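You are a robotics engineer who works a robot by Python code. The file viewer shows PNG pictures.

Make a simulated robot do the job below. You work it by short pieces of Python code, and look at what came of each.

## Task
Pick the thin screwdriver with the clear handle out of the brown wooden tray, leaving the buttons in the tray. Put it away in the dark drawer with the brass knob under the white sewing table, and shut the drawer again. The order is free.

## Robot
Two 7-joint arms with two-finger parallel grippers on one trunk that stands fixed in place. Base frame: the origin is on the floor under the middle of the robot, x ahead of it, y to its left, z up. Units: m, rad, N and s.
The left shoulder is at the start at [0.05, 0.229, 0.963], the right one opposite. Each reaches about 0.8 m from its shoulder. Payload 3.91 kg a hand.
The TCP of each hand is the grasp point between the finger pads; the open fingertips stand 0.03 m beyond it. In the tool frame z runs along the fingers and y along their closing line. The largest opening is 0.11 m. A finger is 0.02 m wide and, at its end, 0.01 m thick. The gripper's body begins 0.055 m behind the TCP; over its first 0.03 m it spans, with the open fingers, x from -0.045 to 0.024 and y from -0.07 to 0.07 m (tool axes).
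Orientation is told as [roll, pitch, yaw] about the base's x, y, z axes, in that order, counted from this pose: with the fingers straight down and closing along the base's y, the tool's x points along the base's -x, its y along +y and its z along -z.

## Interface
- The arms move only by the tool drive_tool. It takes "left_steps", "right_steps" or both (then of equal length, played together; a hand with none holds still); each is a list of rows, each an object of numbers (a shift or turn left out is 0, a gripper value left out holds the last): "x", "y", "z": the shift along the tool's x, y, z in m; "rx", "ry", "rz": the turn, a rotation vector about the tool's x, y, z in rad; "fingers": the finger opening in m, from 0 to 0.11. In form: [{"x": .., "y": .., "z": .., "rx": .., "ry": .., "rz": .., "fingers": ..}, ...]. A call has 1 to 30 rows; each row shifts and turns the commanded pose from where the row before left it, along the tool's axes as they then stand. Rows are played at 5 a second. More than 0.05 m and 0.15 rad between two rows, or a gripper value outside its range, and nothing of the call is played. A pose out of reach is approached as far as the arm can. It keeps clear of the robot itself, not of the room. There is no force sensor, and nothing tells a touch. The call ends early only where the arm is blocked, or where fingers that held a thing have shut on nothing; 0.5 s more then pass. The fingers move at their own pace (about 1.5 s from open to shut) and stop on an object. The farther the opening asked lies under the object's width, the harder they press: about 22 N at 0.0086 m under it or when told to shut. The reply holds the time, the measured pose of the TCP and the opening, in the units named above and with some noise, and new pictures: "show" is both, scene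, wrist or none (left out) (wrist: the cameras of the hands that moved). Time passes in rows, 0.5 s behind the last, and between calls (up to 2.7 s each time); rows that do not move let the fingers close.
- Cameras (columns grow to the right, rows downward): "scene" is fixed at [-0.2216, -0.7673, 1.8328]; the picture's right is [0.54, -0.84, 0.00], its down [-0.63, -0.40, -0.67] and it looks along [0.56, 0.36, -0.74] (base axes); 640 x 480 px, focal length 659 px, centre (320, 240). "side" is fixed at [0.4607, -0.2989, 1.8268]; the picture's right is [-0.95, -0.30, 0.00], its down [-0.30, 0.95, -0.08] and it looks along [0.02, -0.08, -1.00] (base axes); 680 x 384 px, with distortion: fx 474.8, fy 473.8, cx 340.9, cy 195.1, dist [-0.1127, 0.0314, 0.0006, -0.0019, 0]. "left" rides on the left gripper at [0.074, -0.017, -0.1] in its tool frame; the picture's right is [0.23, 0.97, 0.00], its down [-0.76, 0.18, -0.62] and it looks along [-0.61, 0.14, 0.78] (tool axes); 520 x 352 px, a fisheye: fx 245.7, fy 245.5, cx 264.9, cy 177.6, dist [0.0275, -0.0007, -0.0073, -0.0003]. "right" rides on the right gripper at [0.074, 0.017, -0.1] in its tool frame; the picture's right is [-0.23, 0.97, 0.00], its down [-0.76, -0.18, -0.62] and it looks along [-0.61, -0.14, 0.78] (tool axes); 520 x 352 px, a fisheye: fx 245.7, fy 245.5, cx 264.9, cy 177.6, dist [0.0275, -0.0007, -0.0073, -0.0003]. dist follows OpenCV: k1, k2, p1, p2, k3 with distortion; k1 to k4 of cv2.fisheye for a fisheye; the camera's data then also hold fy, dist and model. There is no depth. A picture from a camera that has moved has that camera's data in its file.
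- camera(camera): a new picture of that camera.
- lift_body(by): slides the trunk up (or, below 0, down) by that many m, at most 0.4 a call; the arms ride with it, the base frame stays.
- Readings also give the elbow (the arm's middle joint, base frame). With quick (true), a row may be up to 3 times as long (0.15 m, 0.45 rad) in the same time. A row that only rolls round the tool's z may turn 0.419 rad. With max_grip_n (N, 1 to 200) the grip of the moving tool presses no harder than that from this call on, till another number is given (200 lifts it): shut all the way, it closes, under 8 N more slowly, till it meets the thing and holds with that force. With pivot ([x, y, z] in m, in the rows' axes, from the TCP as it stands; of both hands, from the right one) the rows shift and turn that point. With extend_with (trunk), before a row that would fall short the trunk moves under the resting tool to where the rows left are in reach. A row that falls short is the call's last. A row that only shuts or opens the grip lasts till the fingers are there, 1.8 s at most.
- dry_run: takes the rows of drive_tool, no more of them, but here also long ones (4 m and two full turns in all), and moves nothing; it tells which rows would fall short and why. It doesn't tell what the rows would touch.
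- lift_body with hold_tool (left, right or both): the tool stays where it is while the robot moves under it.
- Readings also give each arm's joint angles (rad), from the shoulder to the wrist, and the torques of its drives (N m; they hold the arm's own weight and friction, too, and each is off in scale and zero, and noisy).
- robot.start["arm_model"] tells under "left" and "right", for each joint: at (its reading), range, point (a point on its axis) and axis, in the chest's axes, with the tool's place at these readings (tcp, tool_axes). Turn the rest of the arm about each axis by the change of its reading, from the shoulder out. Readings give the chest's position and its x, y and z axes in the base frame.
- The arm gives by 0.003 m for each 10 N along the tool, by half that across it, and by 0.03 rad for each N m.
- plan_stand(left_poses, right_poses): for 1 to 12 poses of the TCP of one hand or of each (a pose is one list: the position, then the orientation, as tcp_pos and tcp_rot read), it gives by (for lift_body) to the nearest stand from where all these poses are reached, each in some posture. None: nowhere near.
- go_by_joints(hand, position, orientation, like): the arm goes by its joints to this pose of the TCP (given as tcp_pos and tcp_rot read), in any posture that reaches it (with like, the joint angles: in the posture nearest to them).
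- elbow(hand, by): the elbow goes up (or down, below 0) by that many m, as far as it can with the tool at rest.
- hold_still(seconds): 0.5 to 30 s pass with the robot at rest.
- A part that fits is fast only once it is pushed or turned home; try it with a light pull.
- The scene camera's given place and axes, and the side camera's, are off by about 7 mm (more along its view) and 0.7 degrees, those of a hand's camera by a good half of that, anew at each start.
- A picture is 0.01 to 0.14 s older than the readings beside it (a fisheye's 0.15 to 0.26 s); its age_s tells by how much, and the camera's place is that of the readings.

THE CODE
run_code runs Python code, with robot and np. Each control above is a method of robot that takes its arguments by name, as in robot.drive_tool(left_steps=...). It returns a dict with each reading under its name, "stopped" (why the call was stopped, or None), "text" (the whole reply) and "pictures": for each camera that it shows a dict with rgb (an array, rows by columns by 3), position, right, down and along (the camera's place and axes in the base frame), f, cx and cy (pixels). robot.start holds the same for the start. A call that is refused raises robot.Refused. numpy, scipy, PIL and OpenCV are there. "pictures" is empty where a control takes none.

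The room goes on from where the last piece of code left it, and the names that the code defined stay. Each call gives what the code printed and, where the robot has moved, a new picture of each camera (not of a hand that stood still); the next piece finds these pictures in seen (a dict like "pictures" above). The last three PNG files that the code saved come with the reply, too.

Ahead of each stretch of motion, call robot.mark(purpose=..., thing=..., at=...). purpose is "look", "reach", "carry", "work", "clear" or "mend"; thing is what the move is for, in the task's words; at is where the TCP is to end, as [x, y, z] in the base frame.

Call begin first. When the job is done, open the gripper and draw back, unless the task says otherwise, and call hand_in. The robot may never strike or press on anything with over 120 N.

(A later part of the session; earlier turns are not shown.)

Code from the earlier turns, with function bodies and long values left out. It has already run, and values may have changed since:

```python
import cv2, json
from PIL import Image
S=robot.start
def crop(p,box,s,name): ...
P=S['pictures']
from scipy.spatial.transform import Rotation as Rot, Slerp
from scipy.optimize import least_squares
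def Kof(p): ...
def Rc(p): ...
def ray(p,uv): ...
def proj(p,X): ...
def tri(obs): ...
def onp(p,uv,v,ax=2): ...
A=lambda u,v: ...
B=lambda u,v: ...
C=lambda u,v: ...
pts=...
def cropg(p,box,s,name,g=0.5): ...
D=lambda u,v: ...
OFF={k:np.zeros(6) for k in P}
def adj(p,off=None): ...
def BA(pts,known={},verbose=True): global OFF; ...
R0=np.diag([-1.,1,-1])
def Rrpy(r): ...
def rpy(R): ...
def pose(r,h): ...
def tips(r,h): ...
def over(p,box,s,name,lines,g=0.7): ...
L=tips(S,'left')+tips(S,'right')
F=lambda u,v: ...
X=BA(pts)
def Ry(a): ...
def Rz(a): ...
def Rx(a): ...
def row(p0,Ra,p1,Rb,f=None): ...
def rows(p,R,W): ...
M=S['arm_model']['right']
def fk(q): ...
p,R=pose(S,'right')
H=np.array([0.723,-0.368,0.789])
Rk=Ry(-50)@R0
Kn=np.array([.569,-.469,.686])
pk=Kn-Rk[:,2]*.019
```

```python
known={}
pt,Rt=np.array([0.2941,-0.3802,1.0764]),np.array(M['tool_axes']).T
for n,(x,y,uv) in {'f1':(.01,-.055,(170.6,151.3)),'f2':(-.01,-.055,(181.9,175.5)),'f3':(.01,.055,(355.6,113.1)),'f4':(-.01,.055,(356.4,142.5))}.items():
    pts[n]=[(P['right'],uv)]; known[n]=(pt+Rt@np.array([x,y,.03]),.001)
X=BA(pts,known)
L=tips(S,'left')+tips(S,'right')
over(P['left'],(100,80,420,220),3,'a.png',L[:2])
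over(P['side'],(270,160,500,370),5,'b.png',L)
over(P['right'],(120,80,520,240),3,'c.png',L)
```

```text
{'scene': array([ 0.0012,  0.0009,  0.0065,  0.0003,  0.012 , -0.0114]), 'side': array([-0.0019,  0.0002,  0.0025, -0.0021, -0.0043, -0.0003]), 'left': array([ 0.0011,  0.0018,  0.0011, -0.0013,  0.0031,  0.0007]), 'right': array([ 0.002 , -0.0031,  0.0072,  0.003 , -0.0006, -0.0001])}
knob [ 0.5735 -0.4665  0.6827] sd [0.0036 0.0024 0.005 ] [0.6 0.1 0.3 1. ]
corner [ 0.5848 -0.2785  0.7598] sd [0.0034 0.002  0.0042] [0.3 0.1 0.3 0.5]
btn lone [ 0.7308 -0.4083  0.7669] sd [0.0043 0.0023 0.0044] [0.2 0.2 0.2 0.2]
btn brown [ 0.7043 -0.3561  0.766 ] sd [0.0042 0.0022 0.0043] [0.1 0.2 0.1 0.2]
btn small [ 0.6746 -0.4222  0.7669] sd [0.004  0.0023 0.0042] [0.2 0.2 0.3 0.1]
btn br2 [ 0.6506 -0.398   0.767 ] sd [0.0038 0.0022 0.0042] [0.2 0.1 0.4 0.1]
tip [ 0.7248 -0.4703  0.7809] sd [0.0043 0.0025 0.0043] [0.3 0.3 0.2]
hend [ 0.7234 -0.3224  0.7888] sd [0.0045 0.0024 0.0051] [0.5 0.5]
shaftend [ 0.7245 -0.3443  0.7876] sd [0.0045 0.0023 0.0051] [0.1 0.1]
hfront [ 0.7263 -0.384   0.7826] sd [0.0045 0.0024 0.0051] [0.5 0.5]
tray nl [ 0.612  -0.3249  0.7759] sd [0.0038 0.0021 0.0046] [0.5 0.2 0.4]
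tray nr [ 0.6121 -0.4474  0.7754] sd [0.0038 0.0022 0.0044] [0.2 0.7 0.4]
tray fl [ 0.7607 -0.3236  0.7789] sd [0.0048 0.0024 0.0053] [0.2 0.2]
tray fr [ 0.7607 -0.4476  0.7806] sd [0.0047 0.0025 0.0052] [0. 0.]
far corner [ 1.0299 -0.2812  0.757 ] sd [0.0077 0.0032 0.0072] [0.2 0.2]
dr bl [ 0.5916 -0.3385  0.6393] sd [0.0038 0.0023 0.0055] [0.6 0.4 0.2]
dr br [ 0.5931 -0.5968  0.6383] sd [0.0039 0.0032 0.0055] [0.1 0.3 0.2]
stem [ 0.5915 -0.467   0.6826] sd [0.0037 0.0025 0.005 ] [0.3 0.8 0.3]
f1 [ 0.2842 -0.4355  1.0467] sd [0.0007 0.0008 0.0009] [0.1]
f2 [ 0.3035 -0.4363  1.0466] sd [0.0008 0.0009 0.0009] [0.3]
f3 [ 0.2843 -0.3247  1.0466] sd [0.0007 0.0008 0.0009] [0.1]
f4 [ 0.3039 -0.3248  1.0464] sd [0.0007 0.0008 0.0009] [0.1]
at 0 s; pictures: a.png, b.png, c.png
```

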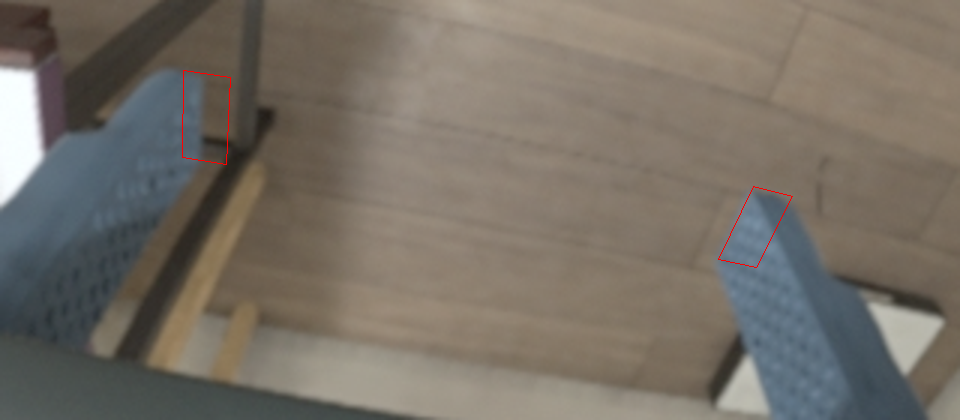

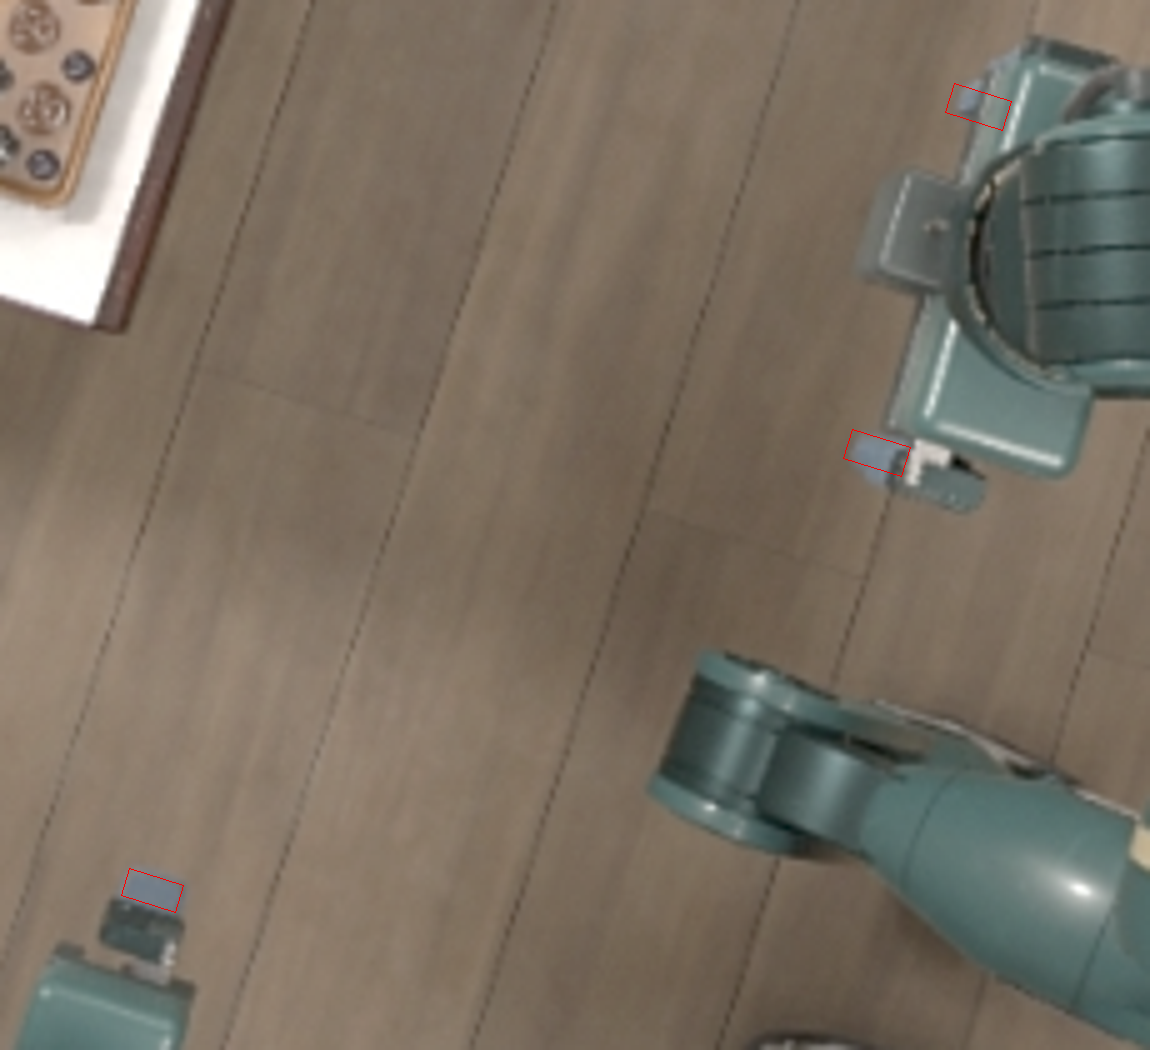

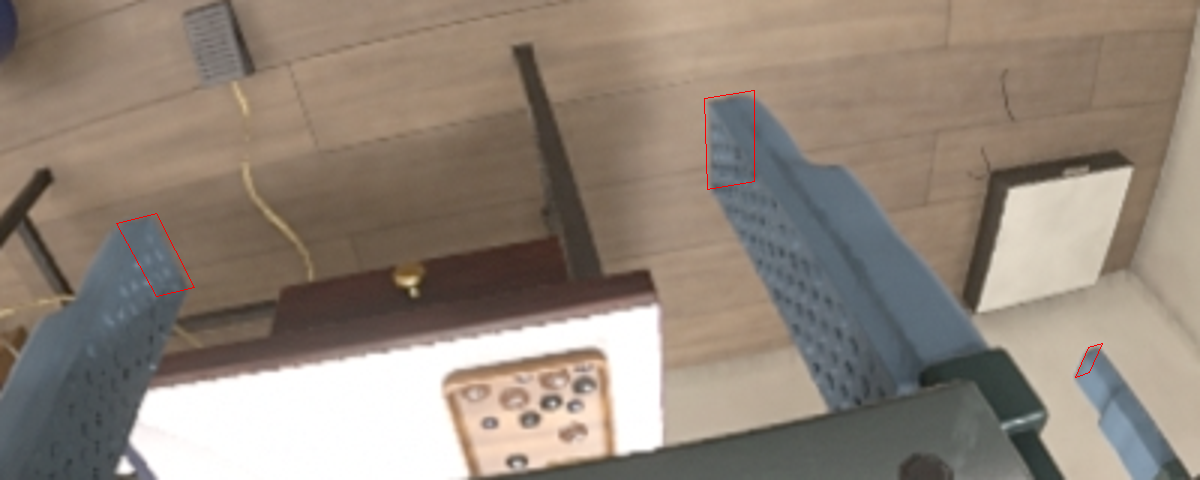

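```python
from math import comb
def bez(Ps,t):
    n=len(Ps)-1; return sum(comb(n,i)*(1-t)**(n-i)*t**i*np.array(Ps[i],float) for i in range(n+1))
def ease(n,a=.3):
    t=np.linspace(0,1,2001); v=np.minimum(1,np.minimum(t,1-t)/a+.12); s=np.cumsum(v); s=(s-s[0])/(s[-1]-s[0])
    return np.interp(np.arange(1,n+1)/n,t,s)
def curve(Ps,Ra,Rb,n,f0=None,f1=None,rr=(0,1),fr=(0,1)):
    T=np.linspace(0,1,400); Q=np.array([bez(Ps,t) for t in T]); Lc=np.r_[0,np.cumsum(np.linalg.norm(np.diff(Q,axis=0),axis=1))]; Lc/=Lc[-1]
    sl=Slerp([0,1],Rot.from_matrix([Ra,Rb])); W=[]
    for s in ease(n):
        a=np.clip((s-rr[0])/(rr[1]-rr[0]),0,1); b=np.clip((s-fr[0])/(fr[1]-fr[0]),0,1)
        W.append((bez(Ps,np.interp(s,Lc,T)),sl(a).as_matrix(),None if f1 is None else f0+(f1-f0)*b))
    return W
def mx(st): return max(np.linalg.norm([r['x'],r['y'],r['z']]) for r in st),max(np.linalg.norm([r['rx'],r['ry'],r['rz']]) for r in st)
cur=(np.array([0.2941,-0.3801,1.0764]),R0.copy())
def go(W,**kw):
    global cur,last
    st=rows(*cur,W); last=robot.drive_tool(right_steps=st,**kw); cur=(np.array(W[-1][0]),W[-1][1])
    print('stopped',last['stopped'],'cmd',cur[0],rpy(cur[1]))
    for k in last:
        if k.startswith('right') or k in('t','chest position'): print(k,last[k])
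    return last
Rk=Ry(-55)@R0; Kn=np.array([.5725,-.467,.683]); pre=Kn-Rk[:,2]*.075
W=curve([cur[0],pre-Rk[:,2]*.12,pre],cur[1],Rk,14,.11,.05,fr=(0,.9))
st=rows(*cur,W); print(mx(st)); d=robot.dry_run(right_steps=st)['text']; print(d)
if 'every row' in d:
    robot.mark(purpose='reach',thing='brass knob of the dark drawer',at=pre.tolist()); go(W)
```

```text
(np.float64(0.03965437628522435), np.float64(0.08931652033184245))
every row is in reach
stopped None cmd [ 0.5111 -0.467   0.726 ] [ 0.     -0.9599  0.    ]
t 3.5
right_tcp_pos [0.5112, -0.4663, 0.7256]
right_tcp_rot [0.0, -0.956, 0.0]
right_opening 0.0495
right_joint angles [0.548, 1.494, -0.911, 1.812, 0.686, -0.398, 0.874]
right_joint torques [6.95, 11.08, 6.96, 0.33, -0.15, 0.46, -0.01]
right_elbow [0.0802, -0.5373, 0.9352]
right joints allow a turn about the tool's z of [5.585, -3.84]
chest position [-0.0015, 0.0002, 0.9642]
at 3 s; pictures: scene, right, side
```

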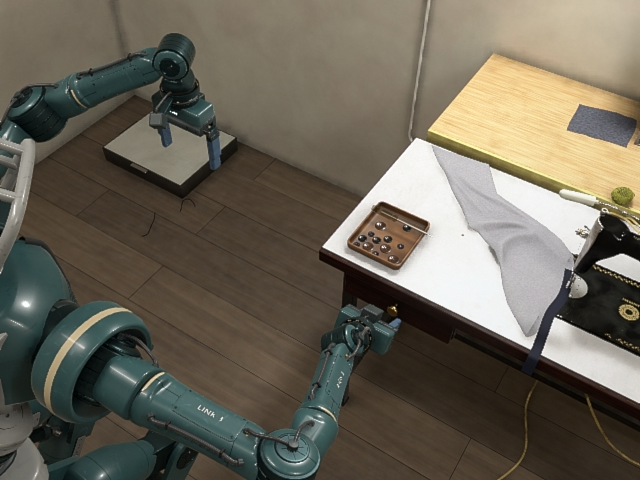

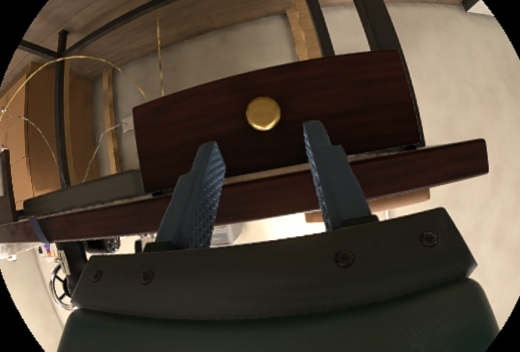

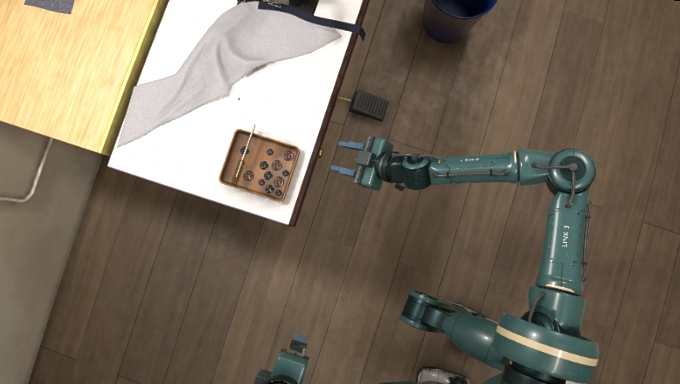

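```python
def snap():
    o={}
    for c in ('right','scene','side'):
        o[c]=robot.camera(camera=c)['pictures'][c]; o[c]['name']=c
    return o
P1=snap(); r1=last
L=tips(r1,'right')+[X[k] for k in ('knob','dr bl','dr br','corner')]
over(P1['right'],(120,30,500,230),3,'a.png',L,.55)
over(P1['right'],(190,85,350,185),7,'b.png',L,.6)
over(P1['side'],(300,125,390,195),10,'c.png',L)
```

```text
at 3 s; pictures: a.png, b.png, c.png
```

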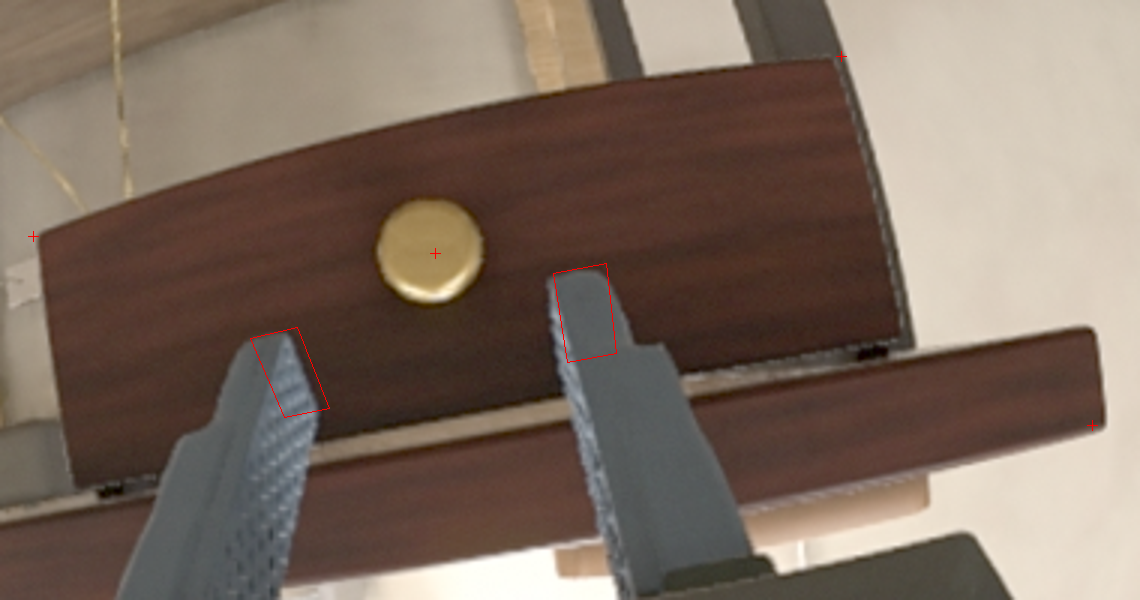

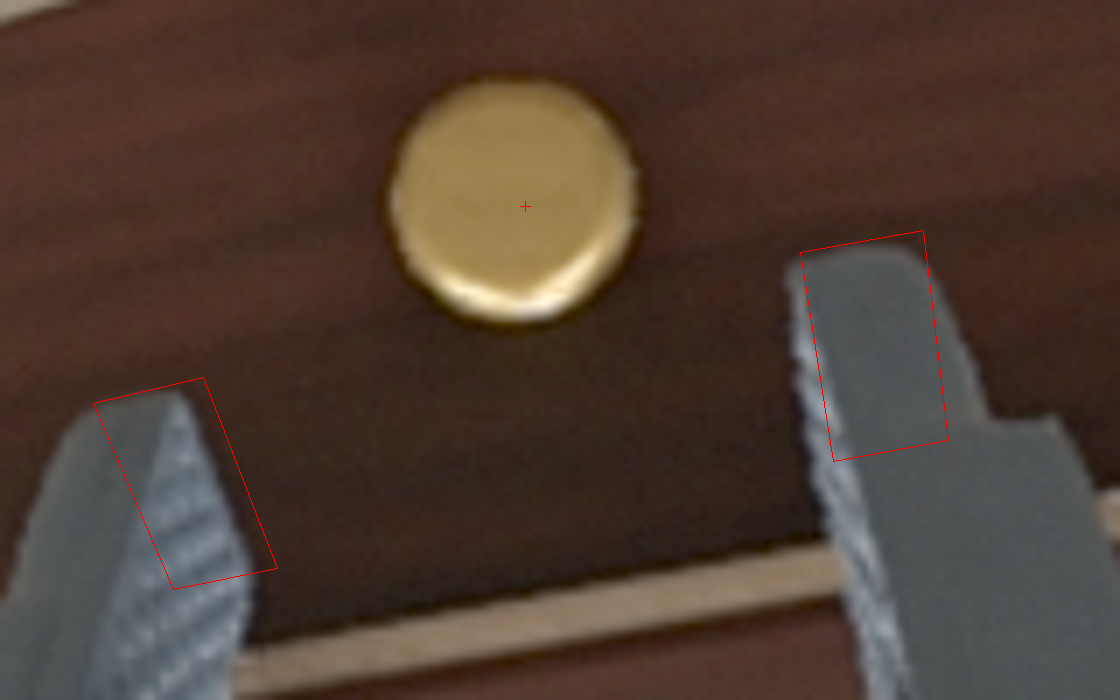

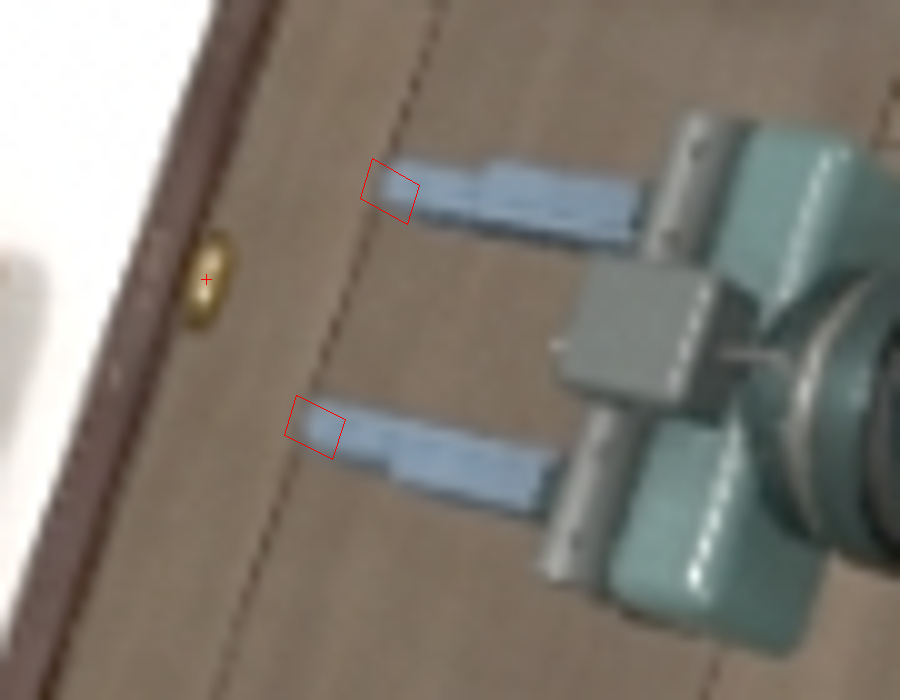

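```python
def cp(p,x0,y0,s): return lambda u,v:(p,(x0+u/s-.5,y0+v/s-.5))
a=cp(P1['right'],120,30,3); b=cp(P1['right'],190,85,7); c=cp(P1['side'],300,125,10)
Rm=Rt.T@Rc(P['right']); pm=Rt.T@(P['right']['position']-pt); print(pm)
def toolof(p):
    R=Rc(p)@Rm.T; return p['position']-R@pm,R
p1,R1=toolof(P1['right']); print(p1,rpy(R1))
pts['knob'].append(b(514,200)); pts['dr bl'].append(a(834,58)); pts['dr br'].append(a(39,235))
for n,(x,y,o,sg) in {'g1':(.01,-.025,b(183,392),.001),'g2':(-.01,-.025,b(254,570),.001),'g3':(.01,.025,b(787,265),.001),'g4':(-.01,-.0295,c(381,183),.0015),'g5':(-.01,.0295,c(303,418),.0015)}.items():
    pts[n]=[o]; known[n]=(p1+R1@np.array([x,y,.03]),sg)
X=BA(pts,known)
q=adj(P1['right'])
for uv in [(901,339),(77,488),(915,348)]: print(onp(q,a(*uv)[1],X['dr bl'][0],0))
for uv in [(1092,326),(1105,428)]: print(onp(q,a(*uv)[1],X['corner'][1],1))
print(onp(q,b(387,205)[1],X['knob'][0],0),onp(q,b(641,195)[1],X['knob'][0],0))
```

```text
[ 0.0735  0.0167 -0.1   ]
[ 0.5107 -0.4676  0.7262] [ 0.0019 -0.9568 -0.003 ]
{'scene': array([ 0.0015,  0.0009,  0.0054,  0.0011,  0.013 , -0.0137]), 'side': array([-0.0023,  0.0002,  0.0007, -0.0006, -0.006 , -0.0018]), 'left': array([ 0.0008,  0.0029,  0.0017, -0.0031,  0.0038, -0.0007]), 'right': array([ 0.0023, -0.0035,  0.0065, -0.0006, -0.0013, -0.0007])}
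knob [ 0.5768 -0.4677  0.6812] sd [0.0015 0.0006 0.0007] [0.6 0.1 0.3 1.1 0.1]
corner [ 0.5875 -0.2787  0.7593] sd [0.0016 0.0011 0.002 ] [0.3 0.1 0.2 0.4]
btn lone [ 0.7341 -0.4088  0.7667] sd [0.002  0.0012 0.002 ] [0.2 0.2 0.2 0.1]
btn brown [ 0.7074 -0.3564  0.7657] sd [0.0019 0.0011 0.002 ] [0.1 0.2 0.  0.1]
btn small [ 0.6778 -0.4228  0.7665] sd [0.0018 0.0011 0.0019] [0.2 0.2 0.3 0.1]
btn br2 [ 0.6537 -0.3985  0.7666] sd [0.0017 0.0011 0.0019] [0.2 0.2 0.4 0.1]
tip [ 0.7281 -0.4709  0.7806] sd [0.002  0.0013 0.0021] [0.2 0.3 0.2]
hend [ 0.7265 -0.3227  0.7885] sd [0.0025 0.0016 0.0034] [0.5 0.5]
shaftend [ 0.7276 -0.3446  0.7873] sd [0.0025 0.0015 0.0034] [0.1 0.1]
hfront [ 0.7295 -0.3844  0.7823] sd [0.0024 0.0015 0.0034] [0.5 0.5]
tray nl [ 0.6149 -0.3252  0.7752] sd [0.0021 0.0012 0.0026] [0.5 0.2 0.5]
tray nr [ 0.6151 -0.4481  0.7749] sd [0.0019 0.0011 0.0024] [0.3 0.7 0.4]
tray fl [ 0.7639 -0.3238  0.7786] sd [0.0027 0.0016 0.0036] [0.2 0.2]
tray fr [ 0.7641 -0.4481  0.7804] sd [0.0025 0.0015 0.0034] [0. 0.]
far corner [ 1.034  -0.2809  0.7567] sd [0.0052 0.0025 0.0056] [0.2 0.2]
dr bl [ 0.5947 -0.3392  0.6386] sd [0.0016 0.0011 0.001 ] [0.6 0.3 0.2 0.1]
dr br [ 0.5968 -0.5977  0.6374] sd [0.0017 0.0013 0.0011] [0.3 0.1 0.4 0.3]
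stem [ 0.5946 -0.4679  0.6818] sd [0.0019 0.0013 0.0022] [0.3 0.7 0.3]
f1 [ 0.2842 -0.4356  1.0467] sd [0.0006 0.0007 0.0009] [0.1]
f2 [ 0.3036 -0.4364  1.0467] sd [0.0007 0.0008 0.0009] [0.3]
f3 [ 0.2843 -0.3244  1.0467] sd [0.0006 0.0007 0.0009] [0.2]
f4 [ 0.304  -0.3245  1.0465] sd [0.0007 0.0007 0.0009] [0.2]
g1 [ 0.5294 -0.4928  0.701 ] sd [0.001  0.0006 0.0005] [0.1]
g2 [ 0.5408 -0.4929  0.7165] sd [0.001  0.0006 0.0005] [0.1]
g3 [ 0.5295 -0.4425  0.701 ] sd [0.001  0.0005 0.0005] [0.]
g4 [ 0.5408 -0.4969  0.717 ] sd [0.0012 0.0012 0.0015] [0.1]
g5 [ 0.5411 -0.4378  0.7171] sd [0.0012 0.0011 0.0015] [0.1]
[ 0.5947 -0.3402  0.7246]
[ 0.5947 -0.5957  0.7236]
[ 0.5947 -0.3359  0.7278]
[ 0.578  -0.2787  0.73  ]
[ 0.5775 -0.2787  0.7603]
[ 0.5768 -0.4815  0.6787] [ 0.5768 -0.4542  0.6835]
at 3 s; pictures: none, as the robot has not moved
```

```python
Kn=np.array([.5765,-.4677,.6812]); pk=Kn-Rk[:,2]*.0205
robot.mark(purpose='reach',thing='brass knob of the dark drawer',at=pk.tolist())
W=curve([cur[0],pk],cur[1],Rk,5,.05,.04,fr=(0,.1))+[(pk,Rk,0.0)]
r=go(W)
```

```text
stopped None cmd [ 0.5597 -0.4677  0.693 ] [ 0.     -0.9599  0.    ]
t 5.5
right_tcp_pos [0.5596, -0.4661, 0.693]
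right_tcp_rot [0.001, -0.956, 0.002]
right_opening 0.0258
right_joint angles [0.637, 1.283, -0.937, 1.588, 0.789, -0.412, 0.649]
right_joint torques [9.21, 11.47, 7.26, -0.91, -0.34, 0.32, -0.05]
right_elbow [0.1198, -0.522, 0.8879]
right joints allow a turn about the tool's z of [5.411, -4.887]
chest position [-0.0015, 0.0004, 0.9642]
at 6 s; pictures: scene, right, side
```

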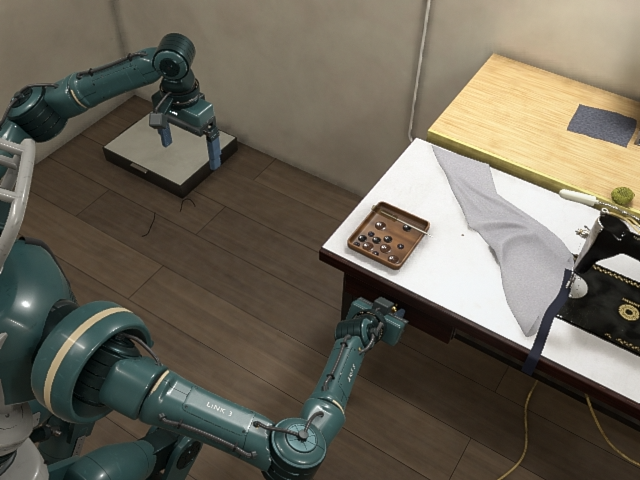

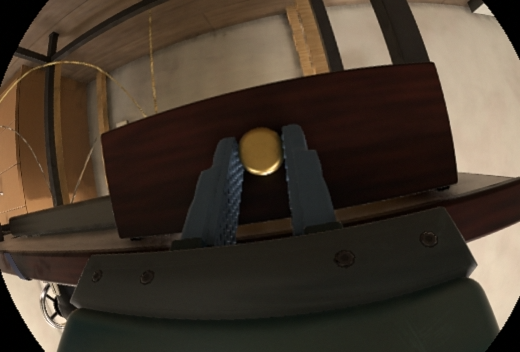

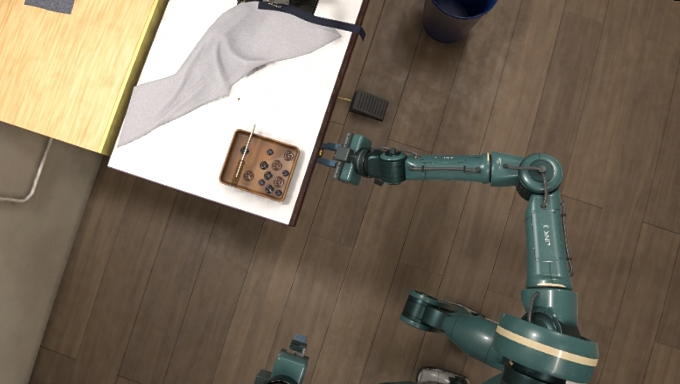

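```python
P2=snap()
po=pk+np.array([-.16,0,0])
W=curve([cur[0],po],Rk,Rk,12)
st=rows(*cur,W); d=robot.dry_run(right_steps=st)['text']; print(mx(st),d)
if 'every row' in d:
    robot.mark(purpose='work',thing='dark drawer with the brass knob (pull open)',at=po.tolist()); r=go(W)
```

```text
(np.float64(0.01736834792274561), np.float64(0.0)) every row is in reach
stopped None cmd [ 0.3997 -0.4677  0.693 ] [ 0.     -0.9599  0.    ]
t 8.4
right_tcp_pos [0.4004, -0.4667, 0.6933]
right_tcp_rot [0.006, -0.966, -0.002]
right_opening 0.0258
right_joint angles [0.424, 1.78, -1.189, 2.065, -0.504, -0.349, 2.129]
right_joint torques [3.51, 12.72, 3.28, -1.21, 0.05, -0.55, -0.02]
right_elbow [0.037, -0.5353, 1.0119]
right joints allow a turn about the tool's z of [2.443, -6.283]
chest position [-0.0015, 0.0005, 0.9643]
at 8 s; pictures: scene, right, side
```

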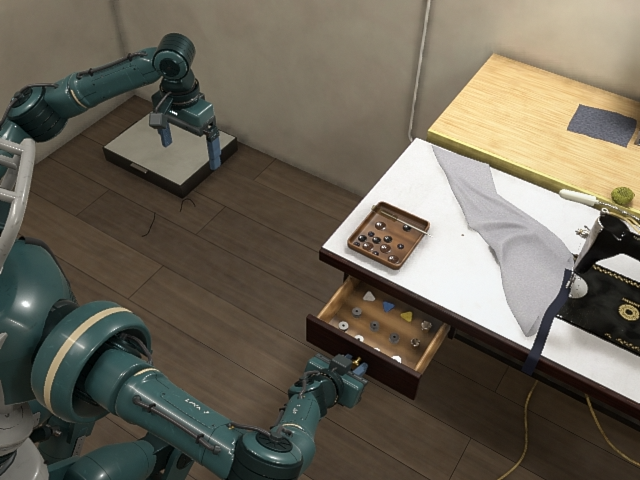

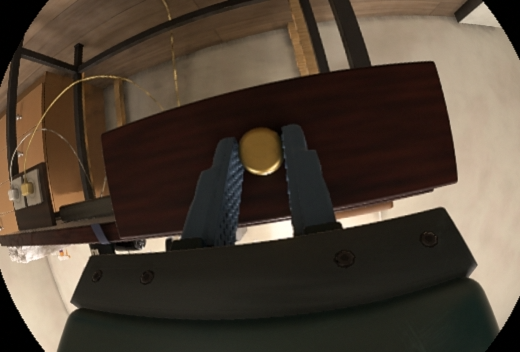

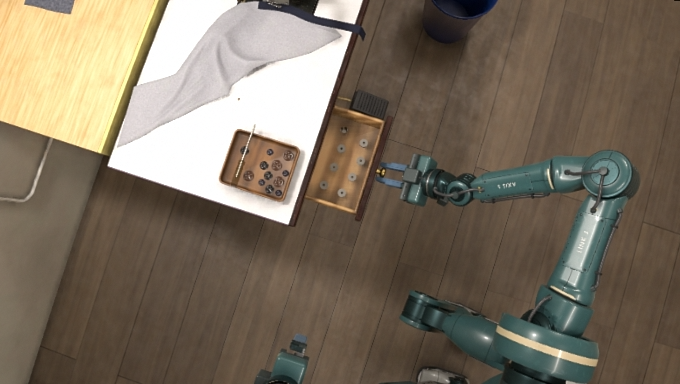

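```python
def avg(c,n=6):
    L=[robot.camera(camera=c)['pictures'][c] for i in range(n)]
    p=dict(L[-1]); p['name']=c; p['rgb']=np.mean([l['rgb'] for l in L],axis=0)
    for k in ('position','right','down','along'): p[k]=np.mean([l[k] for l in L],axis=0)
    return p
def snap(): return {c:avg(c,4) for c in ('scene','side','right')}
P3=snap()
cropg(P3['scene'],(295,260,465,410),6,'a.png',.7)
cropg(P3['side'],(290,95,400,230),8,'b.png',.7)
print(robot.camera(camera='side')['t'])
```

```text
Traceback (most recent call last):
  File "code12", line 11, in <module>
    print(robot.camera(camera='side')['t'])
          ~~~~~~~~~~~~~~~~~~~~~~~~~~~^^^^^
KeyError: 't'
at 8 s; pictures: a.png, b.png
```

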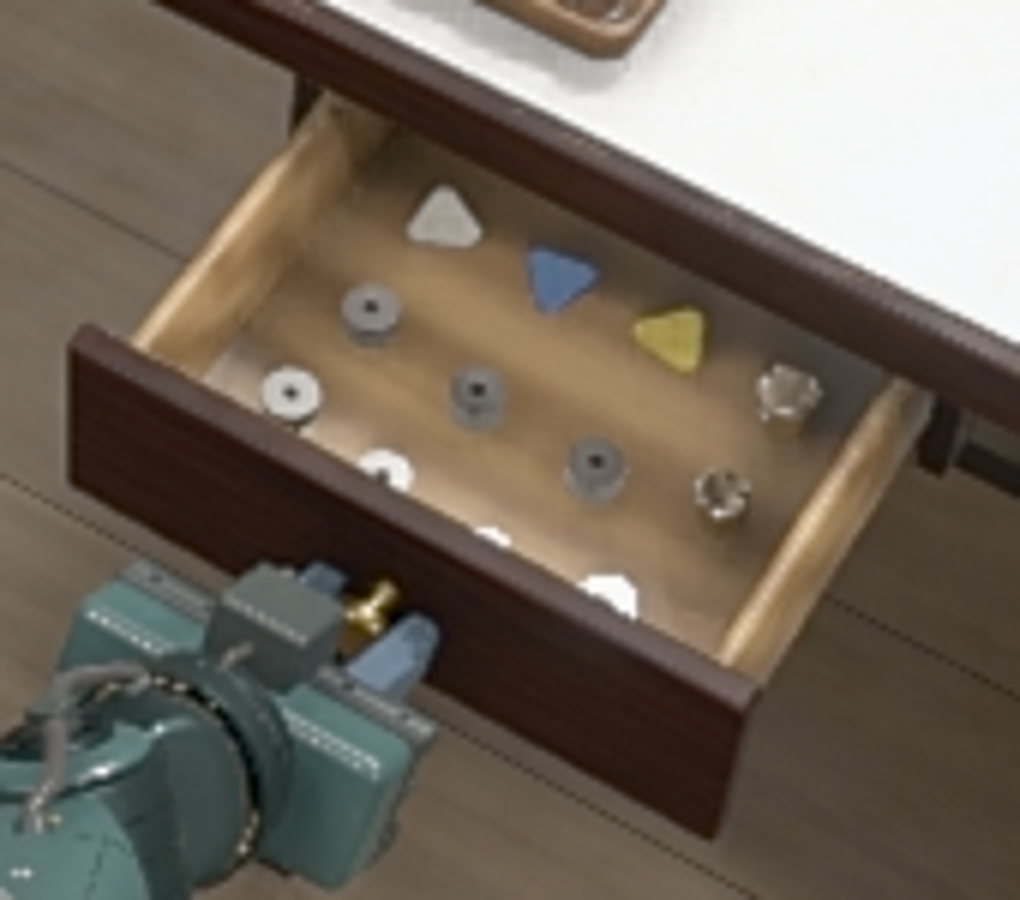

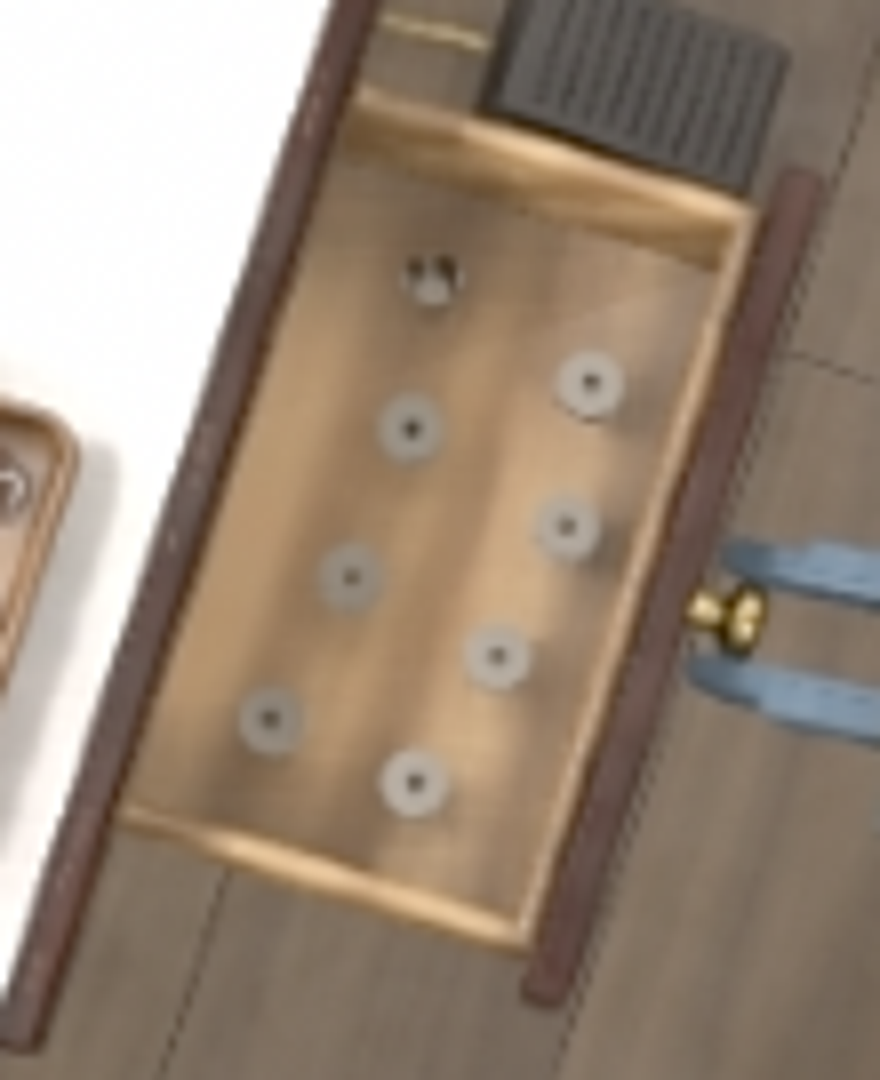

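```python
qa,qb=adj(P3['scene']),adj(P3['side'])
a=cp(qa,295,260,6); b=cp(qb,290,95,8)
DP={'b1':[(371,306),(270,718)],'b2':[(478,389),(351,576)],'b3':[(596,460),(411,427)],'f1':[(291,392),(414,782)],'f2':[(383,474),(497,655)],'th':[(722,487),(432,281)],'front tl':[(68,340),(561,1008)],'front tr':[(750,712),(825,178)],'front tl back':[(86,322),(521,995)],'front tr back':[(762,690),(785,166)]}
DX={}
for k,(u,v) in DP.items():
    DX[k],e=tri([a(*u),b(*v)]); print(k,DX[k],e)
zb=DX['b2'][2]
for u in [(567,526),(590,381)]: print('f',onp(*b(*u),zb))
zf=zb-.011
for u in [(444,220),(559,276),(674,338),(552,314),(410,240),(692,374),(633,335)]: print('chalk',onp(*a(*u),zf+.003))
print('th2',onp(*a(788,388),zf+.02))
print('walls',[onp(*b(*u),.715) for u in [(125,805),(517,925),(738,222),(355,105)]])
# floor line of right wall (side view) and left wall (scene view)
print('floor',[onp(*b(*u),zf) for u in [(715,270),(520,208),(340,152)]],[onp(*a(*u),zf) for u in [(205,380),(350,188)]])
```

```text
b1 [ 0.547  -0.3971  0.6614] [0.0001 0.0001]
b2 [ 0.5368 -0.4471  0.661 ] [0.0004 0.0004]
b3 [ 0.533  -0.497   0.6618] [0.0002 0.0002]
f1 [ 0.4989 -0.3919  0.661 ] [0.0005 0.0005]
f2 [ 0.4864 -0.4372  0.6621] [0.0005 0.0005]
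th [ 0.5402 -0.5411  0.6724] [0.0005 0.0005]
front tl [ 0.4367 -0.3373  0.7237] [0.0009 0.0009]
front tr [ 0.4356 -0.5964  0.7231] [0.0015 0.0015]
front tl back [ 0.4486 -0.3372  0.7202] [0.0005 0.0005]
front tr back [ 0.4474 -0.5962  0.7199] [0.0005 0.0005]
f [ 0.4775 -0.4819  0.661 ]
f [ 0.4843 -0.5277  0.661 ]
chalk [ 0.6013 -0.3973  0.653 ]
chalk [ 0.6023 -0.4454  0.653 ]
chalk [ 0.6009 -0.4938  0.653 ]
chalk [ 0.5858 -0.4515  0.653 ]
chalk [ 0.5864 -0.3914  0.653 ]
chalk [ 0.5904 -0.5066  0.653 ]
chalk [ 0.5939 -0.4807  0.653 ]
th2 [ 0.5921 -0.5416  0.67  ]
walls [array([ 0.5759, -0.3552,  0.715 ]), array([ 0.4555, -0.3562,  0.715 ]), array([ 0.4555, -0.5765,  0.715 ]), array([ 0.5752, -0.5761,  0.715 ])]
floor [array([ 0.4574, -0.5758,  0.65  ]), array([ 0.522 , -0.5762,  0.65  ]), array([ 0.5816, -0.5764,  0.65  ])] [array([ 0.4934, -0.3602,  0.65  ]), array([ 0.597 , -0.3594,  0.65  ])]
at 8 s; pictures: none, as the robot has not moved
```

```python
po2=po+np.array([-.025,0,0])
robot.mark(purpose='work',thing='dark drawer with the brass knob (pull open)',at=po2.tolist())
r=go(curve([cur[0],po2],Rk,Rk,4))
H=np.array([0.7285,-0.371,0.784]); Rg=Ry(-27)@Rz(-90)@R0; pg=H-Rg[:,2]*.024; pre2=pg-Rg[:,2]*.05
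up=po2+np.array([-.015,0,.055])
Rp=Rz(-96)@R0; pp=np.array([.493,-.418,.681])
W=[(up,Rk),(np.array([.45,-.44,.86]),Slerp([0,1],Rot.from_matrix([Rk,Rg]))(.4).as_matrix()),(pre2,Rg),(pg,Rg),(pre2,Rg),(pp+[0,0,.17],Rp),(pp,Rp)]
print(robot.dry_run(right_steps=rows(*cur,W))['text'])
```

```text
stopped None cmd [ 0.3747 -0.4677  0.693 ] [ 0.     -0.9599  0.    ]
t 9.6
right_tcp_pos [0.3751, -0.4668, 0.6945]
right_tcp_rot [0.006, -0.966, -0.002]
right_opening 0.0258
right_joint angles [0.492, 1.836, -1.314, 2.117, -0.661, -0.374, 2.267]
right_joint torques [3.18, 12.66, 3.65, -0.79, 0.09, -0.64, -0.03]
right_elbow [0.0256, -0.5337, 1.0209]
right joints allow a turn about the tool's z of [3.142, -6.283]
chest position [-0.0014, 0.0003, 0.9643]
every row is in reach
at 10 s; pictures: scene, right, side
```

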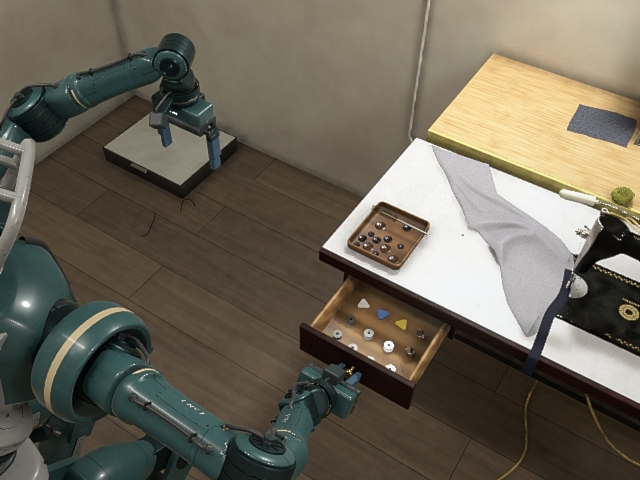

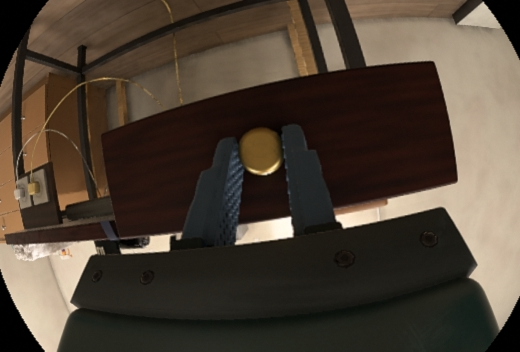

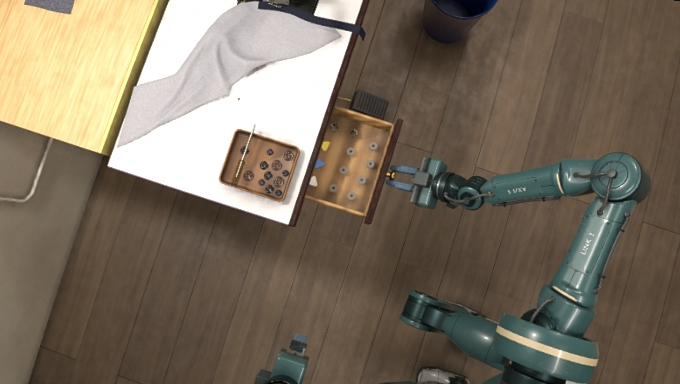

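```python
P4=snap()
def boxpts(lo,hi,n=5): return np.array(np.meshgrid(*[np.linspace(l,h,n) for l,h in zip(lo,hi)])).reshape(3,-1).T
def handpts(o):
    h=o/2
    return {'fing':np.vstack([boxpts((-.01,h,-.055),(.01,h+.01,.03)),boxpts((-.01,-h-.01,-.055),(.01,-h,.03)),boxpts((-.01,-h-.018,-.055),(.01,h+.018,.003))]),
     'body':np.vstack([boxpts((-.024,-.06,-.11),(.024,.06,-.055)),boxpts((-.05,-.02,-.1),(0,.02,-.055)),boxpts((-.035,-.035,-.23),(.035,.035,-.11))]),
     'cam':boxpts((.055,-.005,-.13),(.105,.042,-.085))}
def dbox(Q,lo,hi): return np.linalg.norm(np.maximum(0,np.maximum(np.array(lo)-Q,Q-np.array(hi))),axis=1).min()
OB={'front':((.410,-.598,.637),(.431,-.337,.725)),'table':((.577,-1.4,.728),(1.04,-.277,.761)),'tray':((.612,-.452,.76),(.767,-.32,.781)),'wallL':((.41,-.358,.64),(.6,-.347,.718))}
def clear(W,o=.04):
    res={}
    for i,w in enumerate(W):
        if len(w)>2 and w[2] is not None: o=w[2]
        for k,Q in handpts(o).items():
            G=Q@w[1].T+w[0]
            for n,(lo,hi) in OB.items():
                d=dbox(G,lo,hi)
                if d<res.get((k,n),(.05,))[0]: res[(k,n)]=(round(float(d),4),i)
    return res
pre2=pg-Rg[:,2]*.045
W=curve([po2,po2+[-.04,0,.11],(.42,-.45,.92),pre2-Rg[:,2]*.08,pre2],Rk,Rg,19,.042,.03,rr=(.1,.92),fr=(.6,.7))
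st=rows(*cur,W); d=robot.dry_run(right_steps=st)['text']; print(mx(st),d); print(clear(W)); print(np.array([w[0] for w in W]))
```

```text
(np.float64(0.032845953419429544), np.float64(0.13622860296733783)) right hand would fall short: row 18, 19 (row 18: joint 1, 2 at its end (1 is at the shoulder); short by 0.01 m and 0.0 rad; another posture of the arm reaches the last pose; with extend_with the robot looks for a place from which the rows are in reach)
{('fing', 'front'): (0.0072, 0), ('fing', 'tray'): (0.0264, 18), ('fing', 'table'): (0.0464, 18)}
[[ 0.3725 -0.4677  0.6995]
 [ 0.3693 -0.4675  0.7116]
 [ 0.3666 -0.4669  0.7298]
 [ 0.3672 -0.4652  0.7539]
 [ 0.3745 -0.4618  0.7826]
 [ 0.3901 -0.4563  0.8108]
 [ 0.4118 -0.4495  0.8345]
 [ 0.4375 -0.4416  0.8534]
 [ 0.4657 -0.4331  0.8679]
 [ 0.4954 -0.4243  0.8786]
 [ 0.5262 -0.4152  0.8857]
 [ 0.5575 -0.4061  0.8894]
 [ 0.5891 -0.3971  0.8898]
 [ 0.6206 -0.3883  0.8866]
 [ 0.6486 -0.3808  0.8797]
 [ 0.6702 -0.3755  0.8706]
 [ 0.6851 -0.3724  0.8604]
 [ 0.6936 -0.3712  0.8513]
 [ 0.6972 -0.371   0.8455]]
at 10 s; pictures: scene, side
```

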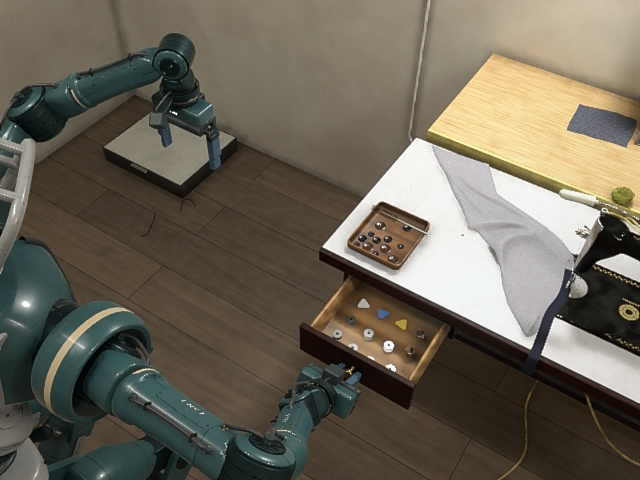

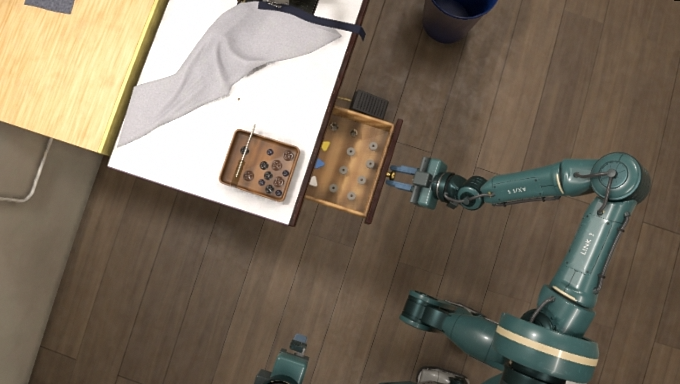

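```python
import time
t0=time.time()
def mk(c1,c2,k,rr,n=19): return curve([po2,po2+np.array(c1),c2,pre2-Rg[:,2]*k,pre2],Rk,Rg,n,.042,.03,rr=rr,fr=(.6,.7))
for c1 in ([-.04,0,.11],[-.025,0,.09]):
  for c2 in ((.42,-.45,.92),(.42,-.47,.86),(.42,-.40,.86),(.45,-.52,.87)):
    for rr in ((.1,.92),(.25,1)):
        W=mk(c1,c2,.06,rr,20); d=robot.dry_run(right_steps=rows(*cur,W+[(pg,Rg)]))['text']
        print(c1,c2,rr,d[:75],clear(W[2:]))
print(time.time()-t0)
```

```text
[-0.04, 0, 0.11] (0.42, -0.45, 0.92) (0.1, 0.92) right hand would fall short: row 19, 20, 21 (row 19: joint 1, 2 at its end  {('fing', 'front'): (0.0127, 0), ('fing', 'tray'): (0.0264, 17), ('fing', 'table'): (0.0464, 17)}
[-0.04, 0, 0.11] (0.42, -0.45, 0.92) (0.25, 1) right hand would fall short: row 19, 20, 21 (row 19: joint 1, 2 at its end  {('fing', 'front'): (0.0127, 0), ('fing', 'tray'): (0.0264, 17), ('fing', 'table'): (0.0464, 17)}
[-0.04, 0, 0.11] (0.42, -0.47, 0.86) (0.1, 0.92) right hand would fall short: row 19, 20, 21 (row 19: joint 1, 2 at its end  {('fing', 'front'): (0.0128, 0), ('fing', 'tray'): (0.0264, 17), ('fing', 'table'): (0.0464, 17)}
[-0.04, 0, 0.11] (0.42, -0.47, 0.86) (0.25, 1) right hand would fall short: row 19, 20, 21 (row 19: joint 1, 2 at its end  {('fing', 'front'): (0.0128, 0), ('fing', 'tray'): (0.0264, 17), ('fing', 'table'): (0.0464, 17)}
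[-0.04, 0, 0.11] (0.42, -0.4, 0.86) (0.1, 0.92) right hand would fall short: row 19, 20, 21 (row 19: joint 1, 2 at its end  {('fing', 'front'): (0.0127, 0), ('fing', 'tray'): (0.0264, 17), ('fing', 'table'): (0.0464, 17)}
[-0.04, 0, 0.11] (0.42, -0.4, 0.86) (0.25, 1) right hand would fall short: row 19, 20, 21 (row 19: joint 1, 2 at its end  {('fing', 'front'): (0.0127, 0), ('fing', 'tray'): (0.0264, 17), ('fing', 'table'): (0.0464, 17)}
[-0.04, 0, 0.11] (0.45, -0.52, 0.87) (0.1, 0.92) every row is in reach {('fing', 'front'): (0.0119, 0), ('fing', 'tray'): (0.0264, 17), ('fing', 'table'): (0.0464, 17)}
[-0.04, 0, 0.11] (0.45, -0.52, 0.87) (0.25, 1) every row is in reach {('fing', 'front'): (0.0119, 0), ('fing', 'tray'): (0.0264, 17), ('fing', 'table'): (0.0464, 17)}
[-0.025, 0, 0.09] (0.42, -0.45, 0.92) (0.1, 0.92) right hand would fall short: row 19, 20, 21 (row 19: joint 1, 2 at its end  {('fing', 'front'): (0.0092, 0), ('fing', 'tray'): (0.0264, 17), ('fing', 'table'): (0.0464, 17)}
[-0.025, 0, 0.09] (0.42, -0.45, 0.92) (0.25, 1) right hand would fall short: row 19, 20, 21 (row 19: joint 1, 2 at its end  {('fing', 'front'): (0.0092, 0), ('fing', 'tray'): (0.0264, 17), ('fing', 'table'): (0.0464, 17)}
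[-0.025, 0, 0.09] (0.42, -0.47, 0.86) (0.1, 0.92) right hand would fall short: row 19, 20, 21 (row 19: joint 1, 2 at its end  {('fing', 'front'): (0.0091, 0), ('fing', 'tray'): (0.0264, 17), ('fing', 'table'): (0.0464, 17)}
[-0.025, 0, 0.09] (0.42, -0.47, 0.86) (0.25, 1) right hand would fall short: row 19, 20, 21 (row 19: joint 1, 2 at its end  {('fing', 'front'): (0.0091, 0), ('fing', 'tray'): (0.0264, 17), ('fing', 'table'): (0.0464, 17)}
[-0.025, 0, 0.09] (0.42, -0.4, 0.86) (0.1, 0.92) right hand would fall short: row 19, 20, 21 (row 19: joint 1, 2 at its end  {('fing', 'front'): (0.0091, 0), ('fing', 'tray'): (0.0264, 17), ('fing', 'table'): (0.0464, 17)}
[-0.025, 0, 0.09] (0.42, -0.4, 0.86) (0.25, 1) right hand would fall short: row 19, 20, 21 (row 19: joint 1, 2 at its end  {('fing', 'front'): (0.0091, 0), ('fing', 'tray'): (0.0264, 17), ('fing', 'table'): (0.0464, 17)}
[-0.025, 0, 0.09] (0.45, -0.52, 0.87) (0.1, 0.92) every row is in reach {('fing', 'front'): (0.008, 0), ('fing', 'tray'): (0.0264, 17), ('fing', 'table'): (0.0464, 17)}
[-0.025, 0, 0.09] (0.45, -0.52, 0.87) (0.25, 1) every row is in reach {('fing', 'front'): (0.008, 0), ('fing', 'tray'): (0.0264, 17), ('fing', 'table'): (0.0464, 17)}
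6.595859527587891
at 10 s; pictures: scene, side
```

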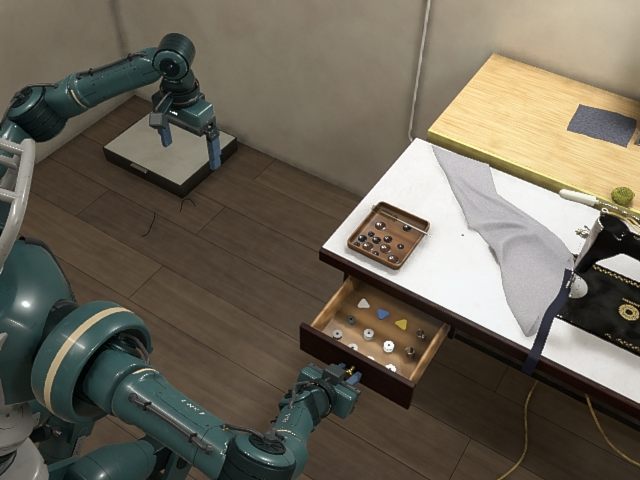

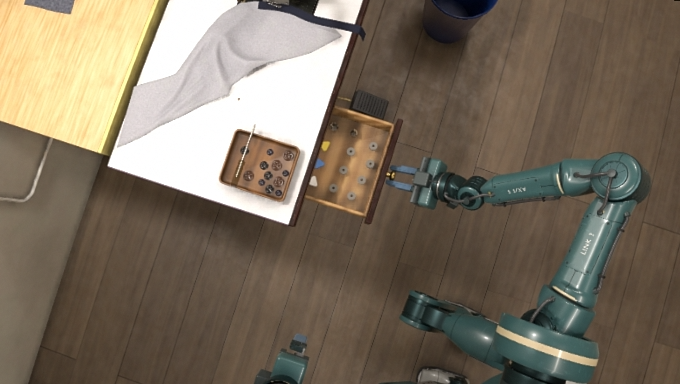

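```python
W=mk([-.04,0,.10],(.47,-.535,.86),.06,(.15,.95),20)
st=rows(*cur,W); d=robot.dry_run(right_steps=rows(*cur,W+[(pg,Rg),(pre2,Rg),(pp+[0,0,.17],Rp),(pp,Rp)]))['text']; c=clear(W[2:]); print(mx(st),d,c)
if 'every row' in d and min(v[0] for v in c.values())>.009 and mx(st)[1]<.15:
    robot.mark(purpose='clear',thing='brass knob of the dark drawer',at=po2.tolist())
    go([(po2,Rk,.042)])
    robot.mark(purpose='reach',thing='thin screwdriver with the clear handle',at=pre2.tolist())
    r=go(W)
```

```text
(np.float64(0.0292461171435894), np.float64(0.13265260213944488)) every row is in reach {('fing', 'front'): (0.0113, 0), ('fing', 'tray'): (0.0264, 17), ('fing', 'table'): (0.0464, 17)}
stopped None cmd [ 0.3747 -0.4677  0.693 ] [ 0.     -0.9599  0.    ]
t 10.1
right_tcp_pos [0.3755, -0.468, 0.6942]
right_tcp_rot [0.0, -0.956, 0.004]
right_opening 0.0415
right_joint angles [0.483, 1.84, -1.306, 2.117, -0.644, -0.368, 2.251]
right_joint torques [3.76, 11.4, 4.46, 0.07, -0.23, -0.59, 0.01]
right_elbow [0.0229, -0.5322, 1.0222]
right joints allow a turn about the tool's z of [3.142, -6.283]
chest position [-0.0015, 0.0002, 0.9642]
stopped None cmd [ 0.6972 -0.371   0.8455] [ 0.4712 -0.     -1.5708]
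t 16.0
right_tcp_pos [0.6968, -0.3707, 0.8452]
right_tcp_rot [0.473, 0.001, -1.569]
right_opening 0.0303
right_joint angles [1.34, 0.48, -0.593, 0.77, 0.745, -1.484, 1.585]
right_joint torques [16.22, 1.9, 3.08, 4.05, 0.04, 0.56, 0.03]
right_elbow [0.3266, -0.3651, 0.9181]
right joints allow a turn about the tool's z of [1.571, -4.712]
chest position [-0.0015, 0.0002, 0.9638]
at 16 s; pictures: scene, right, side
```

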